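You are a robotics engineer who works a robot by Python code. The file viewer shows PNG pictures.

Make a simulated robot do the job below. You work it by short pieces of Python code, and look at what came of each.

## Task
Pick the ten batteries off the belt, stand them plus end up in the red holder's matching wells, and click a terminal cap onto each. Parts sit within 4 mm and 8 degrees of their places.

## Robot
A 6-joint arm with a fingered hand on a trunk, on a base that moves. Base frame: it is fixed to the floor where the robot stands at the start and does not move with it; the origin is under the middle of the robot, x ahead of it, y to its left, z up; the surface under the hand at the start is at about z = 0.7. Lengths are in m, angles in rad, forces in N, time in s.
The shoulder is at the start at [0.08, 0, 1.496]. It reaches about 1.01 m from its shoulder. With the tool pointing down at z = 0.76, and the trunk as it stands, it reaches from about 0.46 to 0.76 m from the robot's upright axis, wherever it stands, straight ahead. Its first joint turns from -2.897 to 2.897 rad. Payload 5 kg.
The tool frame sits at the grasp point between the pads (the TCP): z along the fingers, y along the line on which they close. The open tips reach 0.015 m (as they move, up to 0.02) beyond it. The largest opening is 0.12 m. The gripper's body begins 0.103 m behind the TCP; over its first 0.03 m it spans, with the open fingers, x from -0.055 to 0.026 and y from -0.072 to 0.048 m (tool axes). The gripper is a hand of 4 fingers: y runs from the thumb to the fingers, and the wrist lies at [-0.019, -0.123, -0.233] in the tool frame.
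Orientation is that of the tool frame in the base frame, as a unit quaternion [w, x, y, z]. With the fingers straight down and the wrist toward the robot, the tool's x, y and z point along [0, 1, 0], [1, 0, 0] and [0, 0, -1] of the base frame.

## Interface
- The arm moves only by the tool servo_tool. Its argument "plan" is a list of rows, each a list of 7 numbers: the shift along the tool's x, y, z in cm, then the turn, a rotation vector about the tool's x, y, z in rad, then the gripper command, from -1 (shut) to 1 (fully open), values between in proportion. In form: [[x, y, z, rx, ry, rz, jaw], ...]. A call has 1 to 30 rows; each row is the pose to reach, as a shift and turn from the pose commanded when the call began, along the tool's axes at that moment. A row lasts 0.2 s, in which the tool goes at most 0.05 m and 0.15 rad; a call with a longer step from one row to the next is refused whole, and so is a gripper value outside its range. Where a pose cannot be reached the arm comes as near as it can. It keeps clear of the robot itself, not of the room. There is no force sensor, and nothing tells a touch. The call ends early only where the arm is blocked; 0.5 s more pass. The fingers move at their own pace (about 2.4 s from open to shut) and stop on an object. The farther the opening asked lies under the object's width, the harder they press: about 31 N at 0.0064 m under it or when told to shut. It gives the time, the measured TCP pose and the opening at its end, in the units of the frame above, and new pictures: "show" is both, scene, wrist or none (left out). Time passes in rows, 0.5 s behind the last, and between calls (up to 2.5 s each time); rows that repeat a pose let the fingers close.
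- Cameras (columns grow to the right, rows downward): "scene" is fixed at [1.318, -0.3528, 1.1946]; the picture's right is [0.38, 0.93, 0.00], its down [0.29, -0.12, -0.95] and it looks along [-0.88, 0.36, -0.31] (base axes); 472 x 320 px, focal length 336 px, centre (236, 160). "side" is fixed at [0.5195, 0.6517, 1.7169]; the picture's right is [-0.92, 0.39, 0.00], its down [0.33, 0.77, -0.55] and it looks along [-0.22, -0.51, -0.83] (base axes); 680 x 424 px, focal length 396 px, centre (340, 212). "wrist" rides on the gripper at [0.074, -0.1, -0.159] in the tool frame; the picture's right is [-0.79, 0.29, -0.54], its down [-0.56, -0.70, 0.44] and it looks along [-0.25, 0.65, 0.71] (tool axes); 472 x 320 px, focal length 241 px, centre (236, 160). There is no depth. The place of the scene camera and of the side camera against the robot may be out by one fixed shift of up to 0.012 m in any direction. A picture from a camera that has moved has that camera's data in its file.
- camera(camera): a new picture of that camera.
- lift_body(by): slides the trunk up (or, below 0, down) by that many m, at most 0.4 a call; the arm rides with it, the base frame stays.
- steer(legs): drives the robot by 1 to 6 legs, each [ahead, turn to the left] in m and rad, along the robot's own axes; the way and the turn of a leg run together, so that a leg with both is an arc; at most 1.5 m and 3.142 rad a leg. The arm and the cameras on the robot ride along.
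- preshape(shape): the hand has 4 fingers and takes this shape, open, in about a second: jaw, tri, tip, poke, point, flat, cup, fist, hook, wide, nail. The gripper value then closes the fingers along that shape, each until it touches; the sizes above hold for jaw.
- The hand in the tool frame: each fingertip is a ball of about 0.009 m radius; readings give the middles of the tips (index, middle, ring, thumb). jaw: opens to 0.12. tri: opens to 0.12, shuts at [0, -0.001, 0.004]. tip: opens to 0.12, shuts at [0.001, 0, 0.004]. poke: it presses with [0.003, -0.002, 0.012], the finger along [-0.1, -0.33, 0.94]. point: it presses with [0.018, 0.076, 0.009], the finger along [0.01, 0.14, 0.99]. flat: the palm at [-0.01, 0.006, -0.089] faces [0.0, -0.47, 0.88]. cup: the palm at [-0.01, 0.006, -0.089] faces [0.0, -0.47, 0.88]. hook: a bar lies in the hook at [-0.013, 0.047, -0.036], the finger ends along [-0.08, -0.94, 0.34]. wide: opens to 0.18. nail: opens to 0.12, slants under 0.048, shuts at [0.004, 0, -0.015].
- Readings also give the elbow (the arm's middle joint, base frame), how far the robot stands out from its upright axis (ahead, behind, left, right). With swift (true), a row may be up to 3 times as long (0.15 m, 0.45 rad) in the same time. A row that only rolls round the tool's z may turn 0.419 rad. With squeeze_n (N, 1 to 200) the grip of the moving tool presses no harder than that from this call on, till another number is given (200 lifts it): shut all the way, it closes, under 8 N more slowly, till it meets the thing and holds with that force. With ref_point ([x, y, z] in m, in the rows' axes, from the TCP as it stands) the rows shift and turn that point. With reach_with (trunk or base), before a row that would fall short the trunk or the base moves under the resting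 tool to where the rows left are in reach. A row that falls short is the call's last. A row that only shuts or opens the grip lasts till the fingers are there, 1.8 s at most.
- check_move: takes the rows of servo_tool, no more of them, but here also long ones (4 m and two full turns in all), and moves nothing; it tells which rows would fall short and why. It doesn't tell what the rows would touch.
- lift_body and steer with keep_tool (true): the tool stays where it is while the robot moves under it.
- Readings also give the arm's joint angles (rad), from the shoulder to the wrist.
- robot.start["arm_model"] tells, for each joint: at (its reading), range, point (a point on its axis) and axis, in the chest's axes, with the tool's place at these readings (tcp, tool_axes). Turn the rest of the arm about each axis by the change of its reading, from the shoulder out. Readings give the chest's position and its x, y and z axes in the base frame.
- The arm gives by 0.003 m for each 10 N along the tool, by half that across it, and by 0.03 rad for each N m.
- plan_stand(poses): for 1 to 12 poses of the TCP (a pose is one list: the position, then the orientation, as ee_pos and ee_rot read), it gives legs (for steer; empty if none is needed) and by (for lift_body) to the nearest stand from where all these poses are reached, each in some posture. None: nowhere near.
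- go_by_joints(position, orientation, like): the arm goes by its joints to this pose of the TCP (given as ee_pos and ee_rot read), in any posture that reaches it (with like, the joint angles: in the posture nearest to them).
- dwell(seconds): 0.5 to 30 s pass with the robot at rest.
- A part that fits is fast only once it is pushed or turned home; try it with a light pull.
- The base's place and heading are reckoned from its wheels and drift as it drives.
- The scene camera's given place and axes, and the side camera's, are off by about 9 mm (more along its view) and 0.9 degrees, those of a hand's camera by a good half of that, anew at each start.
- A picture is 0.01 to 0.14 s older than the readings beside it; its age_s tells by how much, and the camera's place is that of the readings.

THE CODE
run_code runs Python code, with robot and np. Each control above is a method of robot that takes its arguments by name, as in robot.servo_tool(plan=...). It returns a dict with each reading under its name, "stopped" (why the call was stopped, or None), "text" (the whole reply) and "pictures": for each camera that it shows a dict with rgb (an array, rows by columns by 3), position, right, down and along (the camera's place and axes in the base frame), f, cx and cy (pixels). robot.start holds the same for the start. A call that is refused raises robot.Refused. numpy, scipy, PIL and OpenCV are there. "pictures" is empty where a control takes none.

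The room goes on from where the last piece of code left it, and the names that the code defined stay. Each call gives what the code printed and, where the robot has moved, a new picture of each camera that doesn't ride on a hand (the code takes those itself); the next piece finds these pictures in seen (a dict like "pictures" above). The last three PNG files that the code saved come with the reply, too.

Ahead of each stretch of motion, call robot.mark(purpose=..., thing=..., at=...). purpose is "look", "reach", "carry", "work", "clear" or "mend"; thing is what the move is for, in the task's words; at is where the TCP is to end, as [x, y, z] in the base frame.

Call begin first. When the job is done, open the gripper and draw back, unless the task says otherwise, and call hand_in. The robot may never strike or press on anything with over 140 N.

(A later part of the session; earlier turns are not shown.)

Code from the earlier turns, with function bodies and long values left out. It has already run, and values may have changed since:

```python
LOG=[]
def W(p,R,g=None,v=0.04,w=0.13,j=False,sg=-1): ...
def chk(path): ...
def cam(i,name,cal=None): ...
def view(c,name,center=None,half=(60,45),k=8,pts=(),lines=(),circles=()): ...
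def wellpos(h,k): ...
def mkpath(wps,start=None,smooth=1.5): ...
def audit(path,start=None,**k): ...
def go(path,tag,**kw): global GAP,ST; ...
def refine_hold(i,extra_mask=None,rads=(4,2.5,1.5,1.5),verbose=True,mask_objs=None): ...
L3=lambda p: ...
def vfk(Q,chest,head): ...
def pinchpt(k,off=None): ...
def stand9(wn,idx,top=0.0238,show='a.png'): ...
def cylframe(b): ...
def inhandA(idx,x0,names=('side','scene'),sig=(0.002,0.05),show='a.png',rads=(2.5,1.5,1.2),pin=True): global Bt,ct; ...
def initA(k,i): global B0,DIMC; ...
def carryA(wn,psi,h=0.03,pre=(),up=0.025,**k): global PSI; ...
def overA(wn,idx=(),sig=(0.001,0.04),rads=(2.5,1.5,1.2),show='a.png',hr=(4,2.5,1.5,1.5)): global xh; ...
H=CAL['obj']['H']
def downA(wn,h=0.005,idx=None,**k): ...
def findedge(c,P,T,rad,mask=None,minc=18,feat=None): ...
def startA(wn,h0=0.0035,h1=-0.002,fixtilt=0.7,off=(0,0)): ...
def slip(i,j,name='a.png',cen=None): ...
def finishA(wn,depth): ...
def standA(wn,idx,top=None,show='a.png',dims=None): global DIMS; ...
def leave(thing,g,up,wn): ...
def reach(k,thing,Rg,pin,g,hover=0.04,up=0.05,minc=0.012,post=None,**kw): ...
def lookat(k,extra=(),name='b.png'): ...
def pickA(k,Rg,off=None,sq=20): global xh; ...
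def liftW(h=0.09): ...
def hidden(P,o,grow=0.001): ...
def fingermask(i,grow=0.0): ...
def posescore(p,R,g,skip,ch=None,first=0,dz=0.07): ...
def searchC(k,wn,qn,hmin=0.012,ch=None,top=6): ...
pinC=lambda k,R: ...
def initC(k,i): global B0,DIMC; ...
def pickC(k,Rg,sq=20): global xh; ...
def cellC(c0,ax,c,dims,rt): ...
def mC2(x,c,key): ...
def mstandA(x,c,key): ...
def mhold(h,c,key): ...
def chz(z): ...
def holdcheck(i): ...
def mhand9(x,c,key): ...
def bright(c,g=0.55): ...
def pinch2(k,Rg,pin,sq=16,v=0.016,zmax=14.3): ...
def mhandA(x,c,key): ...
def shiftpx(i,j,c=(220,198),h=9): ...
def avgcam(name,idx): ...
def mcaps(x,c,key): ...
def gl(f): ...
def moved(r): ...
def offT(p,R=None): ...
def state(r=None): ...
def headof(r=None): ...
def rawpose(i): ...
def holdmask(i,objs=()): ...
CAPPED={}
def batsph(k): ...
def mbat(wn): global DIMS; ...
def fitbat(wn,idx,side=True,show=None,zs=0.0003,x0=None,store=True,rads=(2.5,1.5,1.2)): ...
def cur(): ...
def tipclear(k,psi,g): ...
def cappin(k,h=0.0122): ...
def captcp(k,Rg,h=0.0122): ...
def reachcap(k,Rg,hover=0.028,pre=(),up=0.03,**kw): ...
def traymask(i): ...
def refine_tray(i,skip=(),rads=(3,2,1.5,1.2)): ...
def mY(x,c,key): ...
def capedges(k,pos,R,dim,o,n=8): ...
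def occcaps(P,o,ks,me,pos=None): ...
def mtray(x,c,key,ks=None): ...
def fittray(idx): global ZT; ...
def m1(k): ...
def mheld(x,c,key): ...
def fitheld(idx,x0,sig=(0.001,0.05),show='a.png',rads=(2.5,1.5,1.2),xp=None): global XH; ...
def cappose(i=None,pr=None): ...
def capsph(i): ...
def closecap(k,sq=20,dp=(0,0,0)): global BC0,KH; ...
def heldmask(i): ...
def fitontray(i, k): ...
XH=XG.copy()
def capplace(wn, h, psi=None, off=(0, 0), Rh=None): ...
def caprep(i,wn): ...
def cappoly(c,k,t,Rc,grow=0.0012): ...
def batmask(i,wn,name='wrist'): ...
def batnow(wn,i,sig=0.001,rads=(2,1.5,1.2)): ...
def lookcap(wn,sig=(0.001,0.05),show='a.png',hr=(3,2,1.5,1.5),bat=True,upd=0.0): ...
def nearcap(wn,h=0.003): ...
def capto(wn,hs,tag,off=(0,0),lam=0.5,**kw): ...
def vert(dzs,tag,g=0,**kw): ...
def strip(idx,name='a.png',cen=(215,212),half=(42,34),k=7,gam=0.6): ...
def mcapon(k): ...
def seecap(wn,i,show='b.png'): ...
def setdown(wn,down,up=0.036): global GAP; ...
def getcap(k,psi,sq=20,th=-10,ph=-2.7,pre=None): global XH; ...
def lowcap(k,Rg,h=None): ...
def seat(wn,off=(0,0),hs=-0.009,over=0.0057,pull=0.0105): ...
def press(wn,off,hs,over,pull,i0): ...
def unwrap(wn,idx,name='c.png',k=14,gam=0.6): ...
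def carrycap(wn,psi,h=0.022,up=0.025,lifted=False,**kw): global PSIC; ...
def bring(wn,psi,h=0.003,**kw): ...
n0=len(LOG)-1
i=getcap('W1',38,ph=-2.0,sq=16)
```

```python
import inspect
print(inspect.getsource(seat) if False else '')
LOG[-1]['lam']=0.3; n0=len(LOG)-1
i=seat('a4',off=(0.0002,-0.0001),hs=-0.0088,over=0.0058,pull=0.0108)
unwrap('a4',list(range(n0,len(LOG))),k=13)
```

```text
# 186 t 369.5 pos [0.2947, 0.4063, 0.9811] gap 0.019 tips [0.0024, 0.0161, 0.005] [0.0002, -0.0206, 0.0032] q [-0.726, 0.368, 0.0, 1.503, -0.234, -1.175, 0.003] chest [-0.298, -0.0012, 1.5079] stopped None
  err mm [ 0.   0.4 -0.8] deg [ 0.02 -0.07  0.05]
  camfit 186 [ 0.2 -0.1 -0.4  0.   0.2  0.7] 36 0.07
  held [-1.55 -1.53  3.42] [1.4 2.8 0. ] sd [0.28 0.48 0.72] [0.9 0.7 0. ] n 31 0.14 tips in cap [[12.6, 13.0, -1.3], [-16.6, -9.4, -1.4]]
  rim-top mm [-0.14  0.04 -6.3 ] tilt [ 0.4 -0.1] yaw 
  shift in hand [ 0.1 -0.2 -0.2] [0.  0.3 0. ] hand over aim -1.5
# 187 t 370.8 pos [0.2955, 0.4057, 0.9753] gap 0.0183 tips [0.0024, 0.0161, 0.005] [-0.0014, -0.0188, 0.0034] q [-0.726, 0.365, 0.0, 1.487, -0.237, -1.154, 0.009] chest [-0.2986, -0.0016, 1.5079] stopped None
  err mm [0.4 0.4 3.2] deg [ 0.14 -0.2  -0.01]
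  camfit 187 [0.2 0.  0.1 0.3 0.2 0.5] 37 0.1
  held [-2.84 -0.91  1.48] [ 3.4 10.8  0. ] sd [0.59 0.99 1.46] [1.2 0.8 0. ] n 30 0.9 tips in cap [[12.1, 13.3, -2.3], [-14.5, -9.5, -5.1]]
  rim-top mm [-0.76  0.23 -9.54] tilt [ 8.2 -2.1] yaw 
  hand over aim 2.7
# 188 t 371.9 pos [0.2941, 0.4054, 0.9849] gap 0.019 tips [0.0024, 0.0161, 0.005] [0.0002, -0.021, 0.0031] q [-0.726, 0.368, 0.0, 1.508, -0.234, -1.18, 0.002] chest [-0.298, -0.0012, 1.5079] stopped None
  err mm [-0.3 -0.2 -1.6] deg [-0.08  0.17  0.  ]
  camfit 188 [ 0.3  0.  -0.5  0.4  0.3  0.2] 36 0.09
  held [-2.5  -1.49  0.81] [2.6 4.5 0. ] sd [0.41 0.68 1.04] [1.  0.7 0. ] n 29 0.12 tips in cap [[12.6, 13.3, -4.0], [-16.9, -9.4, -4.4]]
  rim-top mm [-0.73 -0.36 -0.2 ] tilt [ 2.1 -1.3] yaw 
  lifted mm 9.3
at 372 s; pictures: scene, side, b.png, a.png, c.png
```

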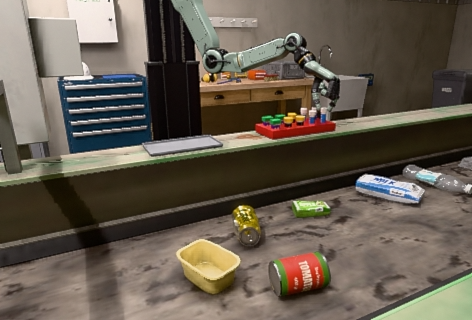

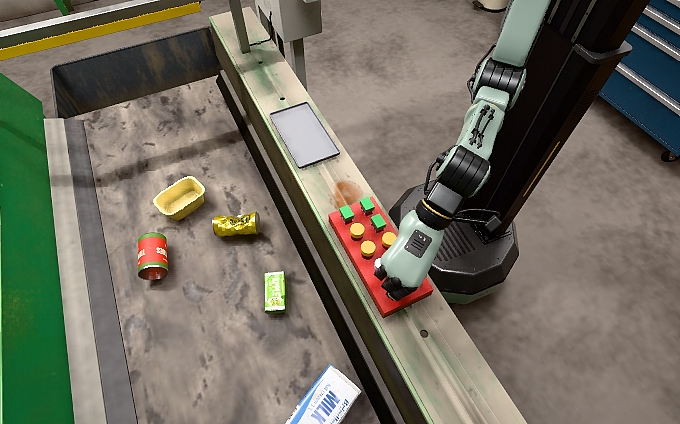

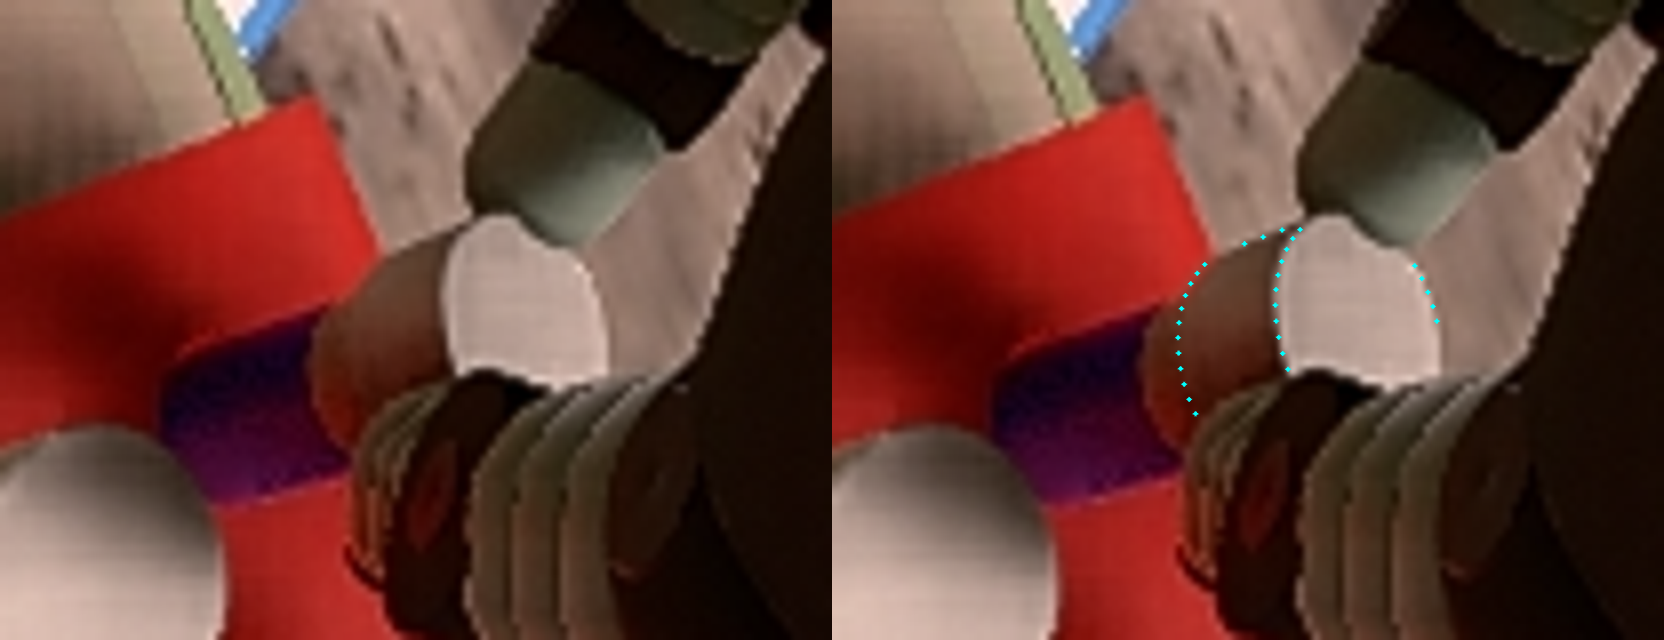

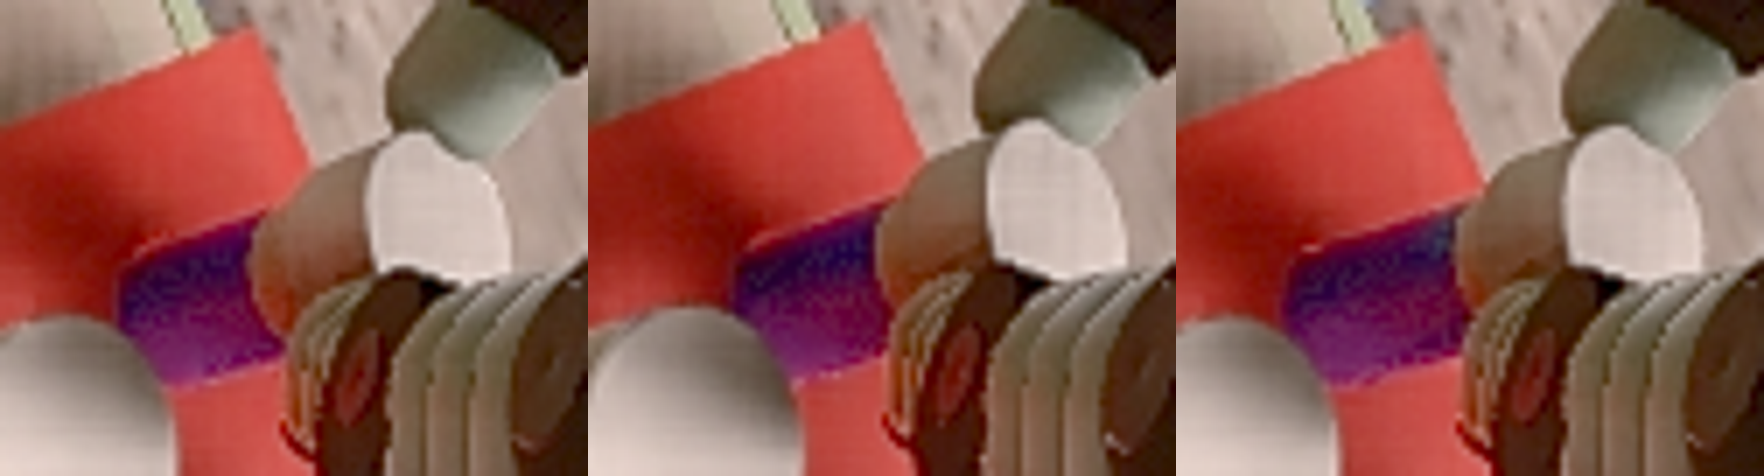

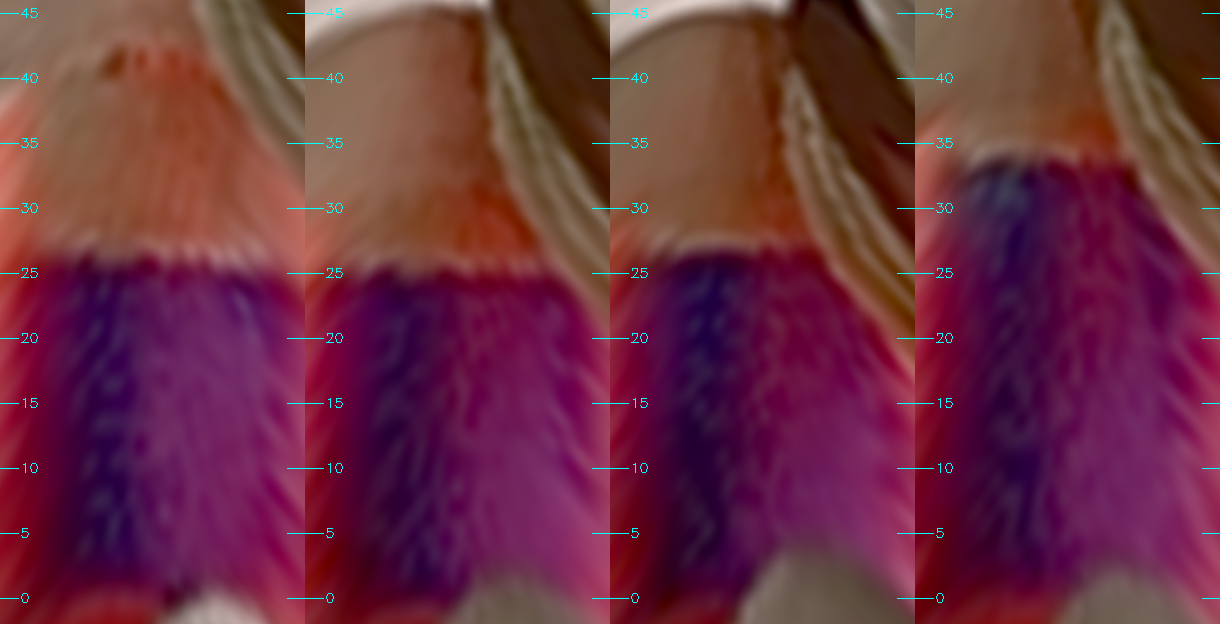

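```python
import dis
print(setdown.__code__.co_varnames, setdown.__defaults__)
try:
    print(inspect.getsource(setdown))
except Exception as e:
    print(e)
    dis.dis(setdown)
print(CAPPED)
for k in range(170,len(LOG)):
    print(k, LOG[k].get('tag'), list(LOG[k].keys()))
```

```text
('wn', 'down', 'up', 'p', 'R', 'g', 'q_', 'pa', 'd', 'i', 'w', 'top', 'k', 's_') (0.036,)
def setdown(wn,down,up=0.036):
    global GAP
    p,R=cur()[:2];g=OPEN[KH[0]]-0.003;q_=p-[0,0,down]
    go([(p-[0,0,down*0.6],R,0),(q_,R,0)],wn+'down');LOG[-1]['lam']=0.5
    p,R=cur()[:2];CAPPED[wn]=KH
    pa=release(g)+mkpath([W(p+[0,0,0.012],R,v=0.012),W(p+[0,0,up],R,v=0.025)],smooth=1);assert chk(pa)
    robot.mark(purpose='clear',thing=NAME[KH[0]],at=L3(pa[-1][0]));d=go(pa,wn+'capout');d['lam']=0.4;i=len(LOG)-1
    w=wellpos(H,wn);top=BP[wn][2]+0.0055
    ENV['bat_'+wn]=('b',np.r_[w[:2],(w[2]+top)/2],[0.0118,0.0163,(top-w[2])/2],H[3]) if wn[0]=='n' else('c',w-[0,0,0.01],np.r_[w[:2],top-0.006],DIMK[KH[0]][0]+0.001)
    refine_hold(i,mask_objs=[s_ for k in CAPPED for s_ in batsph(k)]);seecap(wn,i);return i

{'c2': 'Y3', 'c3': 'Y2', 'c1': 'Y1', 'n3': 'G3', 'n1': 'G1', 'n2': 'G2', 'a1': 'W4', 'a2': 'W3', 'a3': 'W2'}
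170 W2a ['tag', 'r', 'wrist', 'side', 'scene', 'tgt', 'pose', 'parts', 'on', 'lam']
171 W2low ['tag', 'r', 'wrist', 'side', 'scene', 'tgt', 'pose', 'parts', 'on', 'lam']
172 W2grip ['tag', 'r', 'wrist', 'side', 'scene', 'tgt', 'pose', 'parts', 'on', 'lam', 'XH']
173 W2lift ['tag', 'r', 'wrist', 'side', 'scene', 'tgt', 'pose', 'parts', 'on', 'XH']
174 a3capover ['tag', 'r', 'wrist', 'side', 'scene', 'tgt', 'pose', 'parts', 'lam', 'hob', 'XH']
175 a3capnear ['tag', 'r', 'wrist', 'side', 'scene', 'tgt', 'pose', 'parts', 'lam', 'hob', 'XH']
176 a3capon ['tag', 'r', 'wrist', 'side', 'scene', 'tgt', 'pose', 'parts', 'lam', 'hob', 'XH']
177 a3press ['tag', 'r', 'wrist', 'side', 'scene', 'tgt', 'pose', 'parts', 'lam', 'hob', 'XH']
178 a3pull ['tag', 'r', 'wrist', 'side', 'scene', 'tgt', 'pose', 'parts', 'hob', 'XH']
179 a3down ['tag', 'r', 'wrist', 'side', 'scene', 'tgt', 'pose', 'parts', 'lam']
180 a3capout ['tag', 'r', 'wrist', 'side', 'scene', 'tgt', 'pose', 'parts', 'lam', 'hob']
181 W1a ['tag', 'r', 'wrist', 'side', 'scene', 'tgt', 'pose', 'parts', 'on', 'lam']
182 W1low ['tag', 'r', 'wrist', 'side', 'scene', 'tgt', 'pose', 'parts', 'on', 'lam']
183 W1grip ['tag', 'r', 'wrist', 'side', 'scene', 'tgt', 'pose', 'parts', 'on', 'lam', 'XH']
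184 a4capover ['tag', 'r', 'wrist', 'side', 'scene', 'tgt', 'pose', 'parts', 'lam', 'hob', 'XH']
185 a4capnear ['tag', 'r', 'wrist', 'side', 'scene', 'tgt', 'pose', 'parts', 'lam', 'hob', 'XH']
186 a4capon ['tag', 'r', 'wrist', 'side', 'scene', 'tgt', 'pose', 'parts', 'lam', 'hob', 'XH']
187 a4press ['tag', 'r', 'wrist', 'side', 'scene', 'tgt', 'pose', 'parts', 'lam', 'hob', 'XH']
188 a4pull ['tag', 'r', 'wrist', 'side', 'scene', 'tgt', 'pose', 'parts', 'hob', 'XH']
at 372 s; pictures: none, as the robot has not moved
```

```python
i=setdown('a4',0.0079)
unwrap('a4',[185,186,188,189,190],k=13)
```

```text
# 189 t 372.8 pos [0.2942, 0.4062, 0.9768] gap 0.0176 tips [0.0012, 0.0168, 0.0046] [0.0, -0.0197, 0.0032] q [-0.724, 0.367, 0.0, 1.491, -0.236, -1.159, 0.005] chest [-0.2984, -0.0013, 1.5079] stopped None
  err mm [1.1 0.7 0.5] deg [-0.   -0.1  -0.01]
  check: every row is in reach
# 190 t 374.9 pos [0.2934, 0.4047, 1.0109] gap 0.0302 tips [0.0003, 0.0246, 0.005] [-0.0002, -0.0261, 0.0029] q [-0.726, 0.384, 0.0, 1.569, -0.227, -1.251, -0.017] chest [-0.2981, -0.0012, 1.5079] stopped None
  err mm [-0.4 -0.6 -1.3] deg [0.07 0.01 0.01]
  camfit 190 [ 0.4  0.1 -0.5  0.2  0.3  0.1] 36 0.08
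  a4 cap top - well mm [-0.8 -1.3 45.9] over battery top 5.1 tilt [1.1 1.5] yaw 0.0 sd [0.6 0.1 0.7]
at 375 s; pictures: scene, side, b.png, c.png
```

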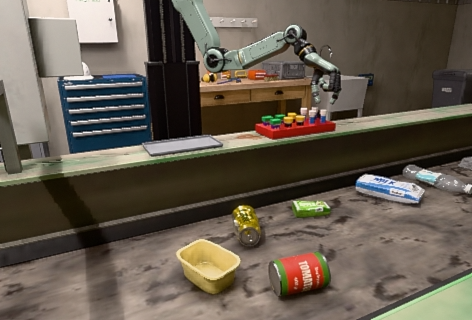

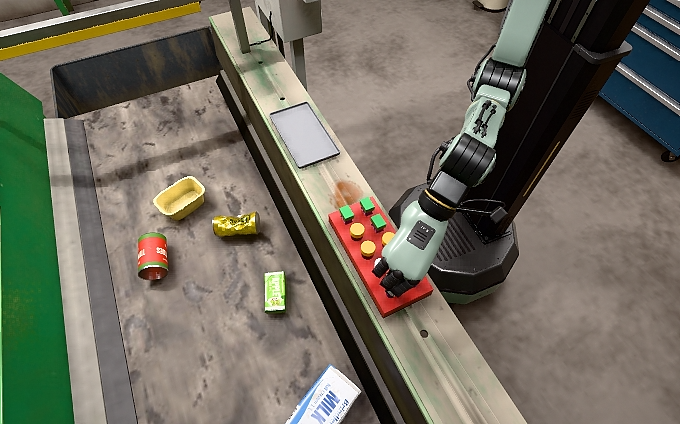

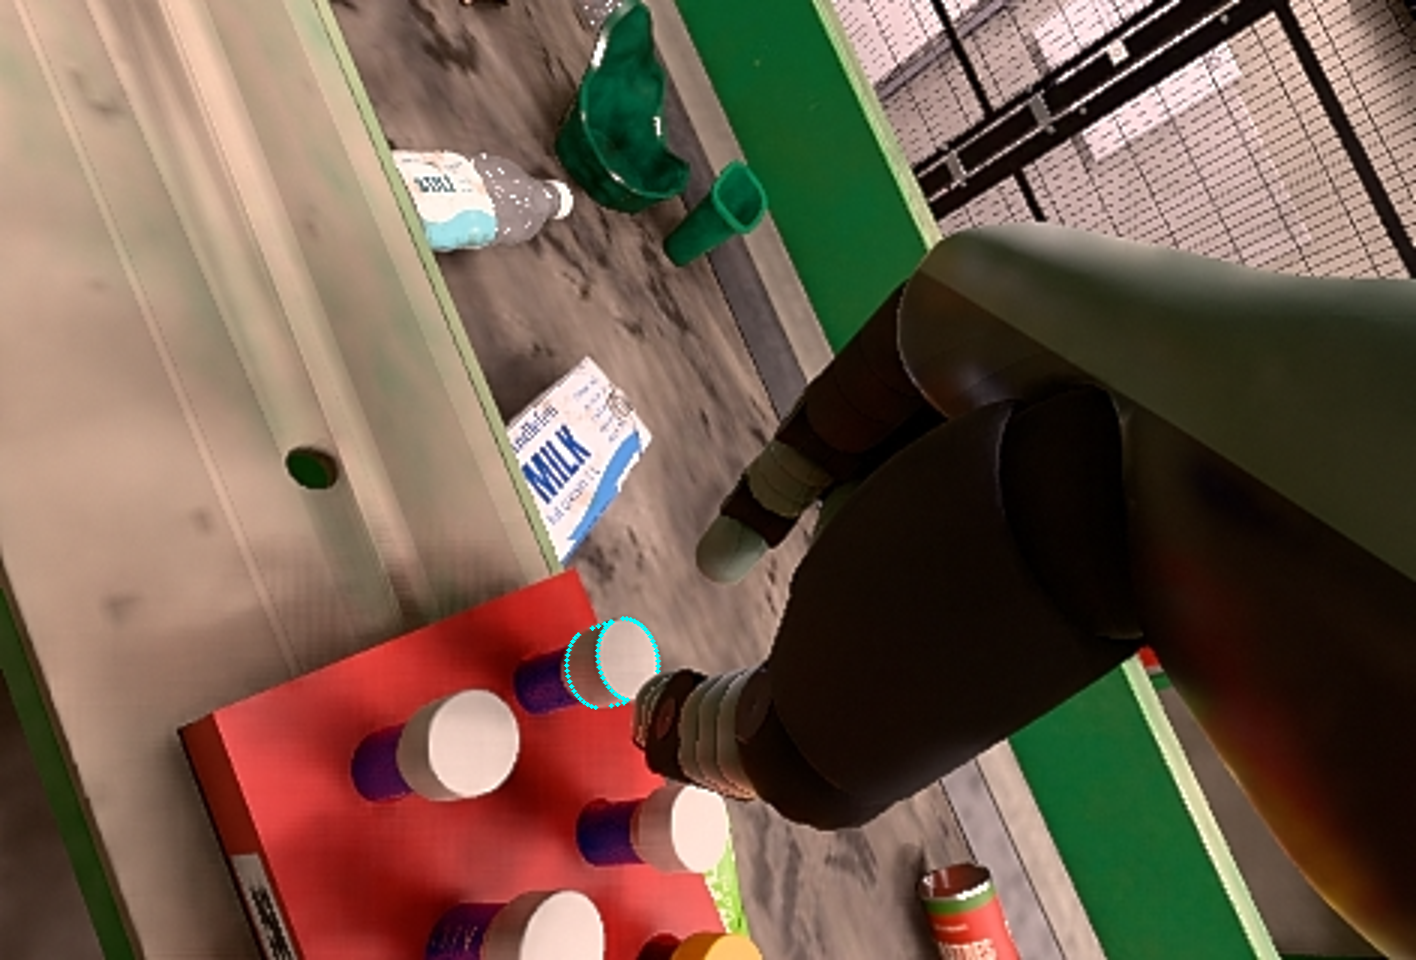

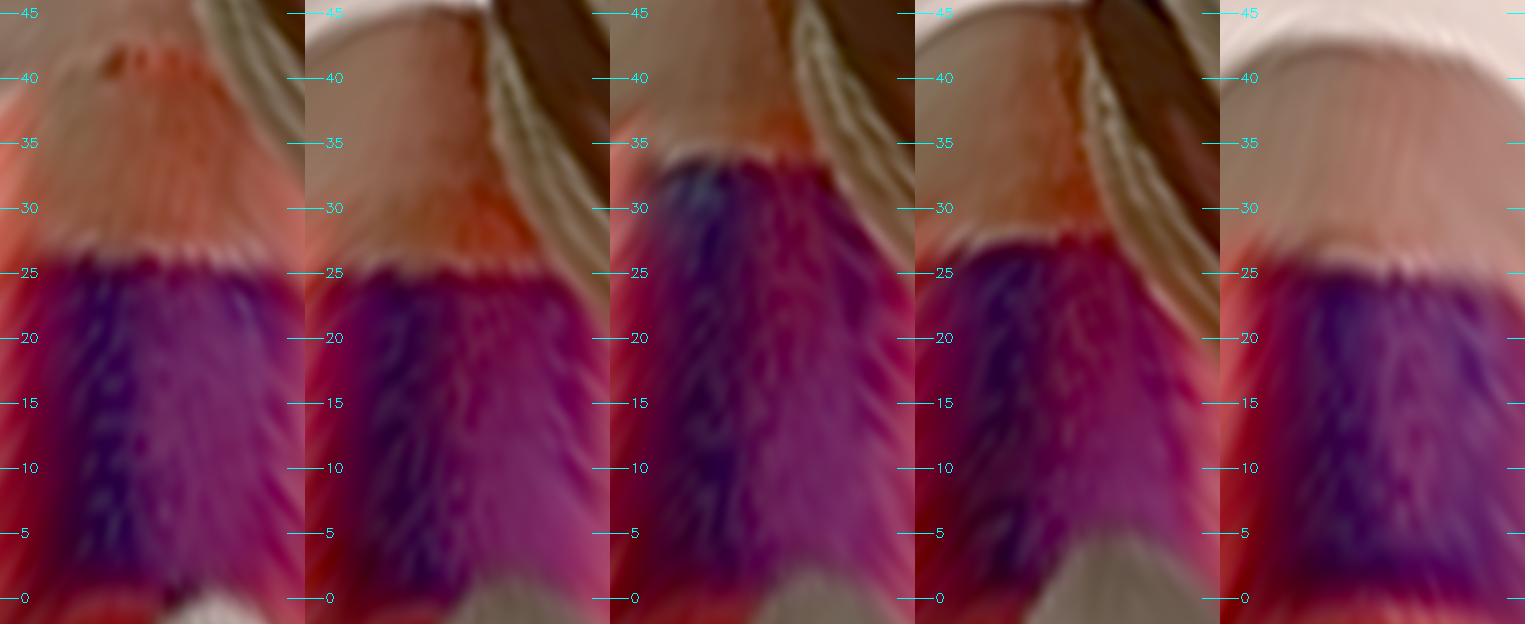

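```python
p,R,ch,q=cur()
print(p,R,ch,q)
print({k:np.round(wellpos(H,k),4) for k in CAPPED})
```

```text
[0.2992 0.4026 1.0127] [[-0.5933  0.7843  0.1812]
 [ 0.7743  0.6176 -0.1377]
 [-0.22    0.0586 -0.9737]] [-0.2957  0.0002  1.5084] [-0.726  0.384  1.569 -0.227 -1.251 -0.017]
{'c2': array([0.2528, 0.2938, 0.9302]), 'c3': array([0.3067, 0.297 , 0.9302]), 'c1': array([0.3099, 0.2452, 0.9302]), 'n3': array([0.2559, 0.2419, 0.9302]), 'n1': array([0.3131, 0.1933, 0.9302]), 'n2': array([0.2591, 0.19  , 0.9302]), 'a1': array([0.2496, 0.3456, 0.9302]), 'a2': array([0.3036, 0.3489, 0.9302]), 'a3': array([0.2465, 0.3975, 0.9302]), 'a4': array([0.3004, 0.4008, 0.9302])}
at 375 s; pictures: none, as the robot has not moved
```

```python
p,R=cur()[:2]
pa=mkpath([W(p+[-0.005,-0.008,0.03],R,g=0.045,v=0.03),W(p+[-0.07,-0.07,0.12],R,g=0.12)])
print(len(pa),[round(x[2],3) for x in pa])
print(audit(pa))
if chk(pa):
    robot.mark(purpose='clear',thing='red holder with the ten capped batteries',at=L3(pa[-1][0]))
    d=go(pa,'end'); d['lam']=0.5
    i=len(LOG)-1
    view(cam(i,'wrist'),'a.png',None,k=3)
```

```text
10 [np.float64(0.035), np.float64(0.044), np.float64(0.055), np.float64(0.065), np.float64(0.076), np.float64(0.086), np.float64(0.096), np.float64(0.107), np.float64(0.116), np.float64(0.12)]
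rows 10 q end [-0.71  0.31  2.09 -0.21 -1.69 -0.13] lim margin [2.14 1.46 0.48 2.64 0.32 2.88] min|q6| 1.25 max dq [0.   0.02 0.07 0.01 0.06 0.02]
  close: {('hand', 'bat_a4'): (0.031, 0)}
(array([[-0.726 ,  0.384 ,  1.569 , -0.227 , -1.251 , -0.017 ],
       [-0.7234,  0.3835,  1.5942, -0.2234, -1.2769, -0.0257],
       [-0.7203,  0.3817,  1.6548, -0.2179, -1.3336, -0.0419],
       [-0.7185,  0.37  ,  1.7205, -0.2142, -1.3861, -0.0553],
       [-0.7174,  0.355 ,  1.7847, -0.2118, -1.4339, -0.0668],
       [-0.7162,  0.342 ,  1.8466, -0.2099, -1.4816, -0.078 ],
       [-0.715 ,  0.331 ,  1.9065, -0.2084, -1.5292, -0.0892],
       [-0.7137,  0.3221,  1.9646, -0.2074, -1.5771, -0.1003],
       [-0.7123,  0.3152,  2.021 , -0.2068, -1.6253, -0.1115],
       [-0.711 ,  0.3107,  2.0706, -0.2066, -1.6694, -0.1217],
       [-0.7105,  0.3095,  2.0892, -0.2067, -1.6863, -0.1257]]), {('hand', 'ledge'): (0.106, 0), ('hand', 'skirt'): (0.259, 0), ('hand', 'far'): (0.63, 0), ('hand', 'post'): (0.909, 9), ('hand', 'holder'): (0.076, 0), ('hand', 'tray'): (0.366, 8), ('hand', 'tub'): (0.68, 0), ('hand', 'can'): (0.499, 0), ('hand', 'tom'): (0.633, 0), ('hand', 'apple'): (0.356, 0), ('hand', 'milk'): (0.266, 0), ('hand', 'bat_n1'): (0.176, 3), ('hand', 'bat_n2'): (0.169, 4), ('hand', 'bat_a2'): (0.041, 0), ('hand', 'bat_a4'): (0.031, 0), ('hand', 'bat_c3'): (0.084, 0), ('hand', 'bat_c1'): (0.129, 0), ('hand', 'bat_n3'): (0.129, 0), ('hand', 'bat_a3'): (0.035, 0), ('hand', 'bat_a1'): (0.044, 0), ('hand', 'bat_c2'): (0.085, 0), ('arm', 'ledge'): (0.265, 0), ('arm', 'skirt'): (0.471, 0), ('arm', 'far'): (0.807, 0), ('arm', 'post'): (0.79, 6), ('arm', 'holder'): (0.252, 0), ('arm', 'tray'): (0.335, 0), ('arm', 'tub'): (0.756, 0), ('arm', 'can'): (0.609, 0), ('arm', 'tom'): (0.783, 0), ('arm',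 'apple'): (0.563, 0), ('arm', 'milk'): (0.509, 0), ('arm', 'bat_n1'): (0.279, 0), ('arm', 'bat_n2'): (0.246, 0), ('arm', 'bat_a2'): (0.246, 0), ('arm', 'bat_a4'): (0.25, 0), ('arm', 'bat_c3'): (0.256, 0), ('arm', 'bat_c1'): (0.263, 0), ('arm', 'bat_n3'): (0.239, 0), ('arm', 'bat_a3'): (0.231, 0), ('arm', 'bat_a1'): (0.222, 0), ('arm', 'bat_c2'): (0.228, 0)})
  check: every row is in reach
# 191 t 377.3 pos [0.2262, 0.3354, 1.1302] gap 0.0855 tips [-0.0001, 0.0517, 0.0054] [-0.0003, -0.0536, 0.0031] q [-0.71, 0.307, 0.0, 2.087, -0.206, -1.682, -0.126] chest [-0.2974, -0.0015, 1.5088] stopped None
  err mm [ 1.3  0.1 -1.2] deg [-0.    0.03  0.03]
at 378 s; pictures: scene, side, a.png
```

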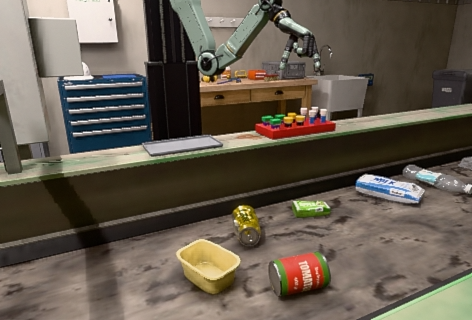

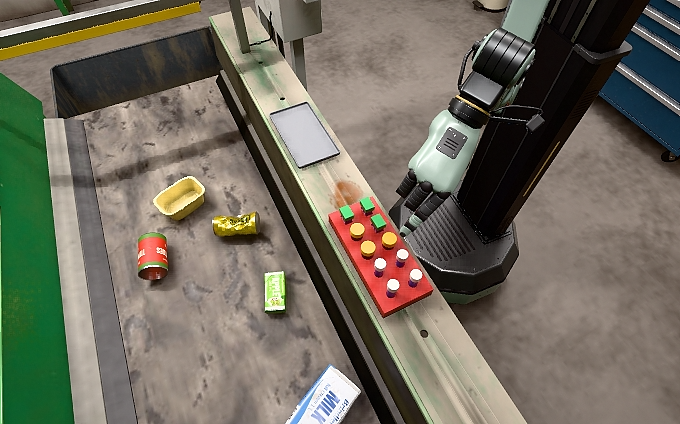

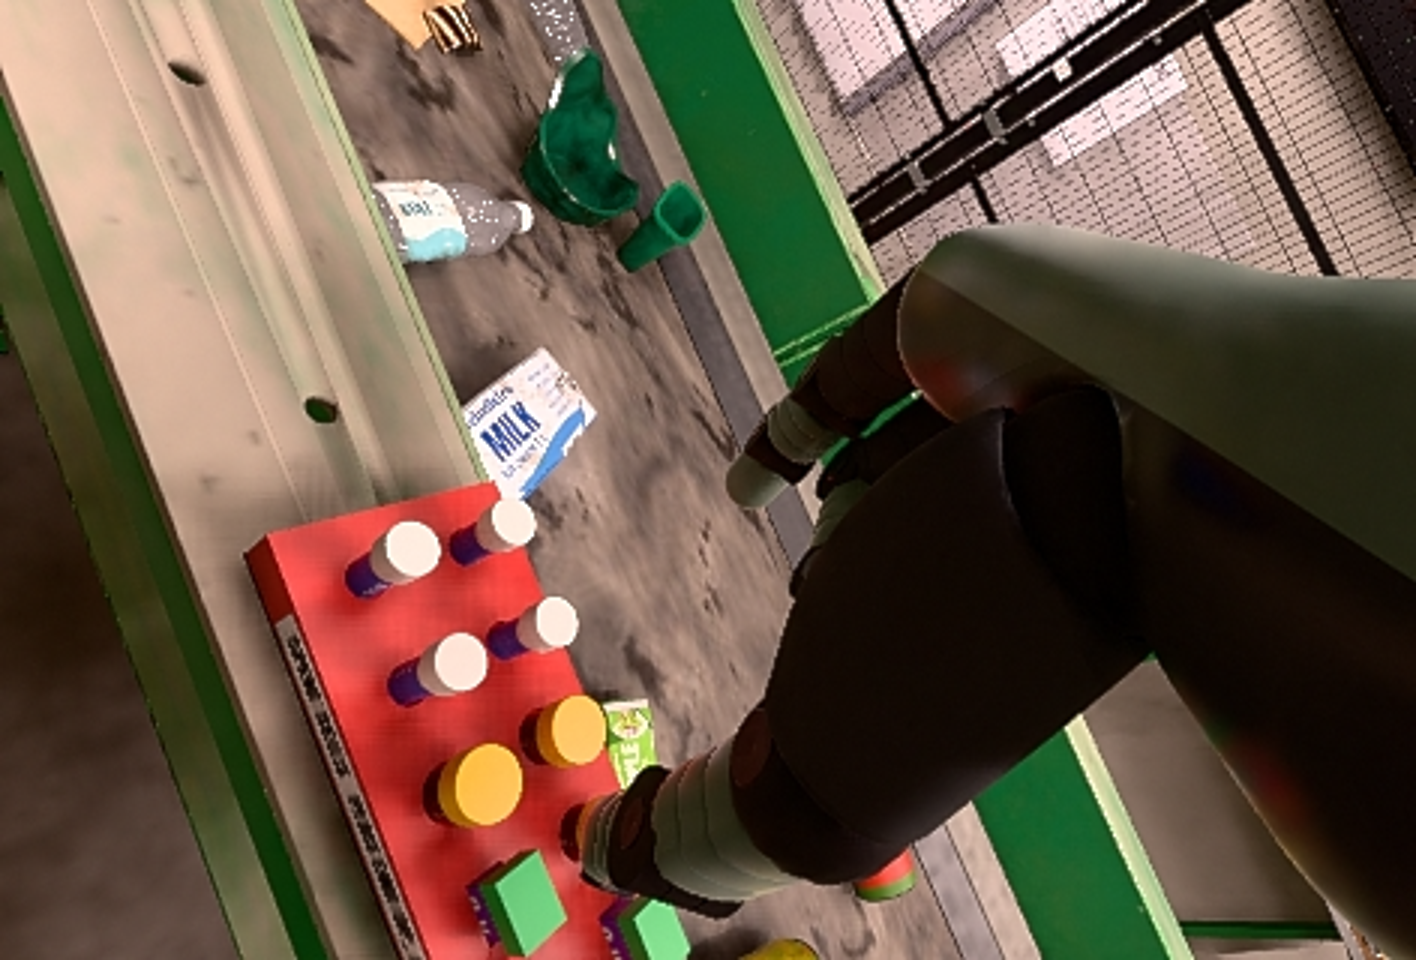

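```python
i=len(LOG)-1
try:
    refine_hold(i,mask_objs=[s_ for k in CAPPED for s_ in batsph(k)])
except Exception as e: print('refine',e)
for wn in ['a4','a3','a2','a1','c3','c2','c1','n3','n1','n2']:
    try: seecap(wn,i,show=None)
    except Exception as e: print(wn,'fit failed',e)
from PIL import Image
import cv2
s0=robot.start['pictures']
print(list(s0.keys()))
sd=robot.camera(camera='side')['pictures']['side']['rgb']; sc=robot.camera(camera='scene')['pictures']['scene']['rgb']
def up(a,k): return cv2.resize(np.ascontiguousarray(a),None,fx=k,fy=k,interpolation=cv2.INTER_CUBIC)
A_=up(sd[185:325,315:445],6); B_=up(sc[90:150,245:345],9)
h_=max(A_.shape[0],B_.shape[0]); im=np.zeros((h_,A_.shape[1]+B_.shape[1],3),np.uint8); im[:A_.shape[0],:A_.shape[1]]=A_; im[:B_.shape[0],A_.shape[1]:]=B_
Image.fromarray(im).save('a.png')
f0=s0['side']['rgb'] if 'side' in s0 else LOG[0]['side']['rgb']
Image.fromarray(np.hstack([f0,sd]).astype(np.uint8)).resize((1904,594)).save('b.png')
g0=s0['scene']['rgb']
Image.fromarray(np.hstack([g0,sc]).astype(np.uint8)).resize((1888,640)).save('c.png')
```

```text
camfit 191 [ 0.2 -0.1  0.6  0.5  0.6 -0.1] 103 0.2
  a4 cap top - well mm [-1.1 -0.9 46. ] over battery top 5.1 tilt [ 0.1 -0.8] yaw 0.0 sd [0.1 0.1 0.2]
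  a3 cap top - well mm [-0.2  0.3 46. ] over battery top 5.5 tilt [0.3 0.9] yaw 0.0 sd [0.1 0.1 0.2]
  a2 cap top - well mm [-0.6 -1.  46.1] over battery top 5.3 tilt [ 0.2 -0.3] yaw 0.0 sd [0.1 0.1 0.2]
  a1 cap top - well mm [ 0.9  0.7 46.1] over battery top 5.6 tilt [0.3 0.1] yaw 0.0 sd [0.1 0.1 0.2]
  c3 cap top - well mm [-0.6 -1.  31.1] over battery top 4.4 tilt [-0.5 -1. ] yaw 0.0 sd [0.1 0.1 0.2]
  c2 cap top - well mm [ 0.9  0.4 31.1] over battery top 4.3 tilt [-0.7 -0.4] yaw 0.0 sd [0.1 0.1 0.2]
  c1 cap top - well mm [-0.6 -0.6 30.3] over battery top 3.7 tilt [-1.2  0.4] yaw 0.0 sd [0.1 0.2 0.3]
  n3 cap top - well mm [-0.2  0.4 29.5] over battery top 6.7 tilt [ 0.7 -0.6] yaw 0.7 sd [0.1 0.1 0.2]
  n1 cap top - well mm [-0.2 -0.9 29.7] over battery top 7.1 tilt [ 0.8 -1.6] yaw -2.7 sd [0.1 0.1 0.2]
  n2 cap top - well mm [ 0.  -1.1 28.8] over battery top 5.9 tilt [-0.1 -0.5] yaw -1.7 sd [0.4 0.7 1.2]
['scene', 'wrist', 'side']
at 378 s; pictures: a.png, b.png, c.png
```

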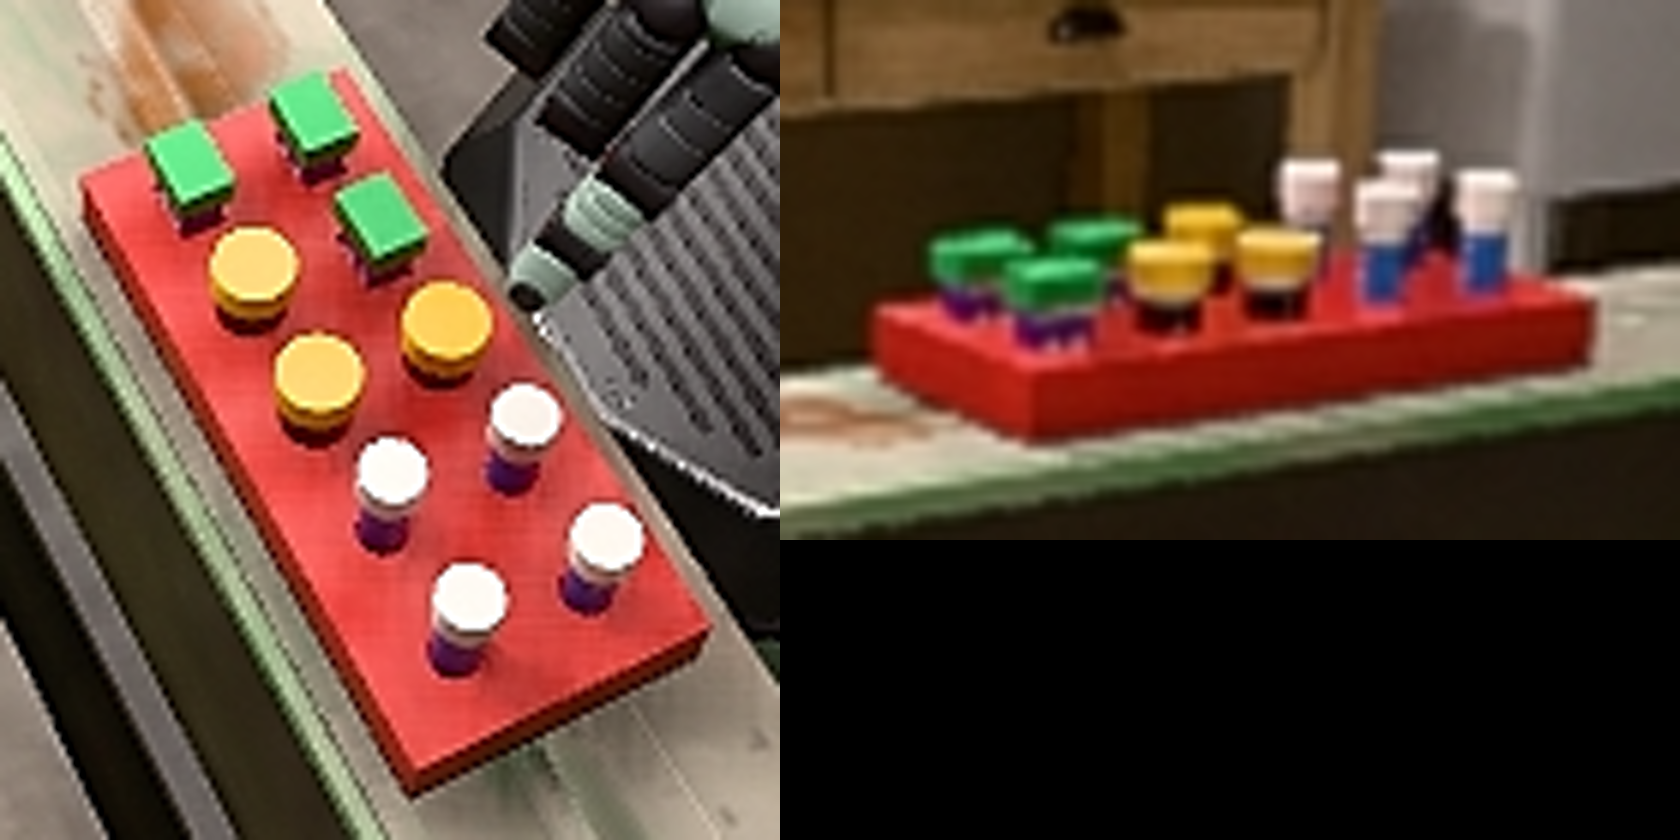

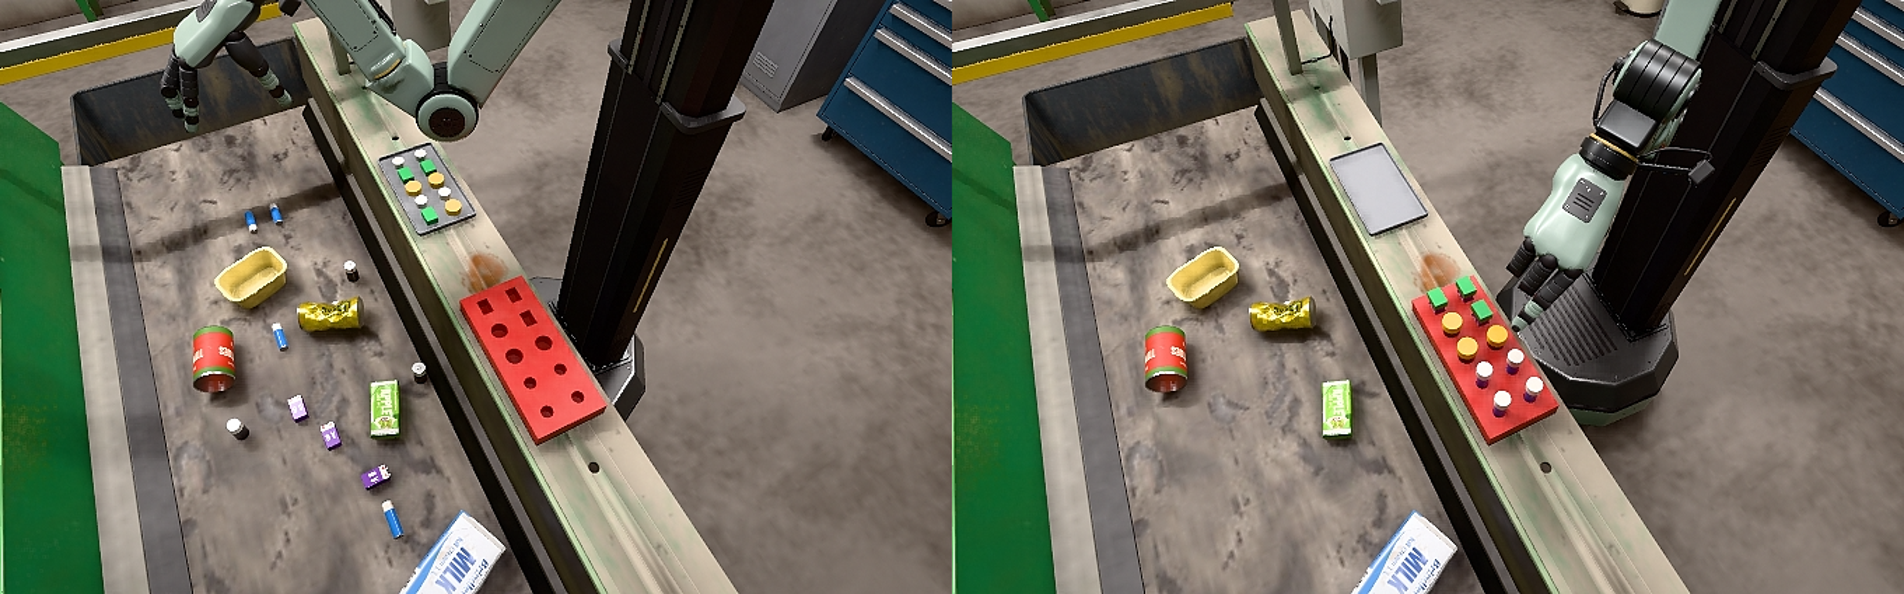

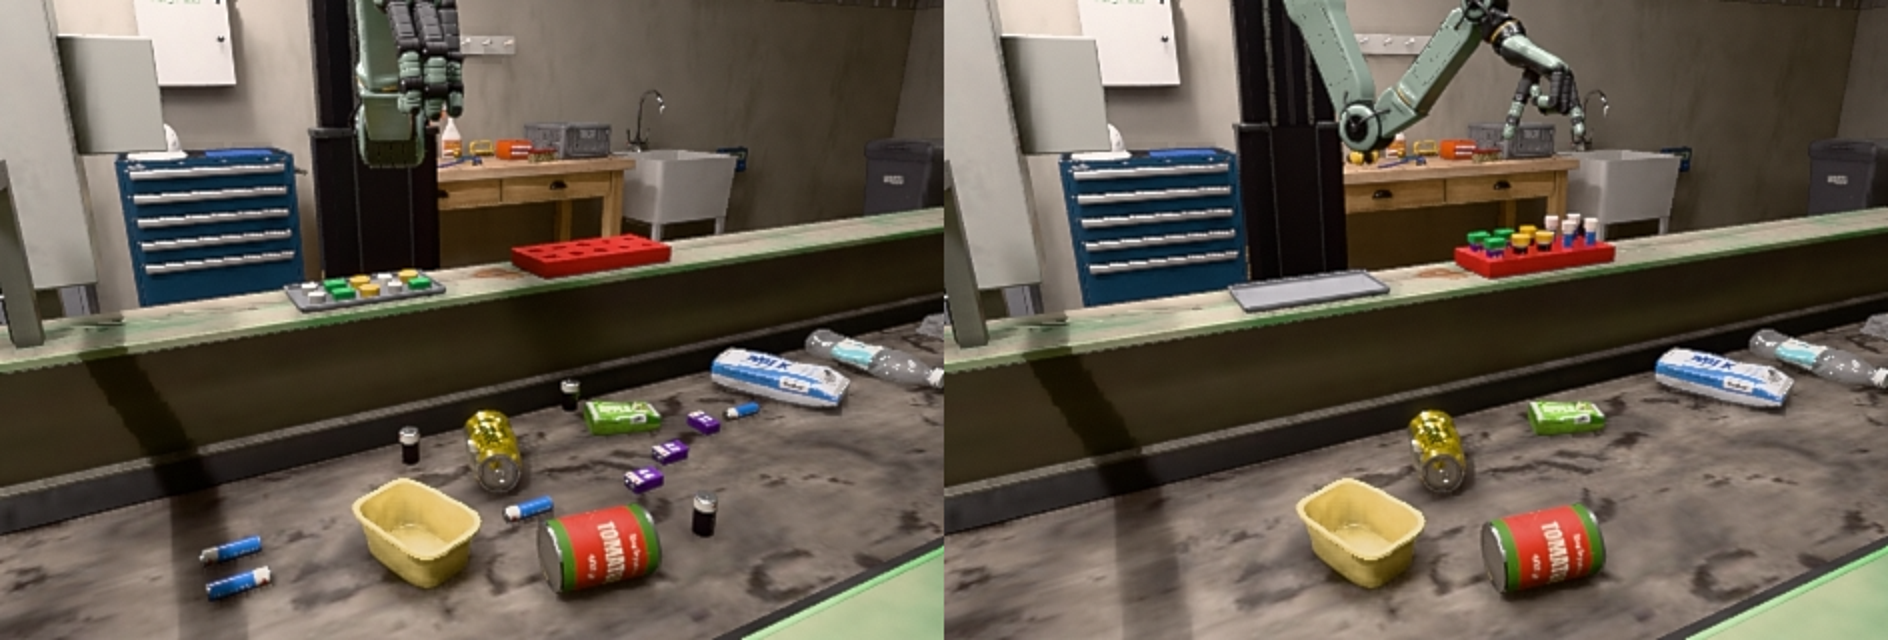

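Request:
hand_in()

```text
Handed in.
```

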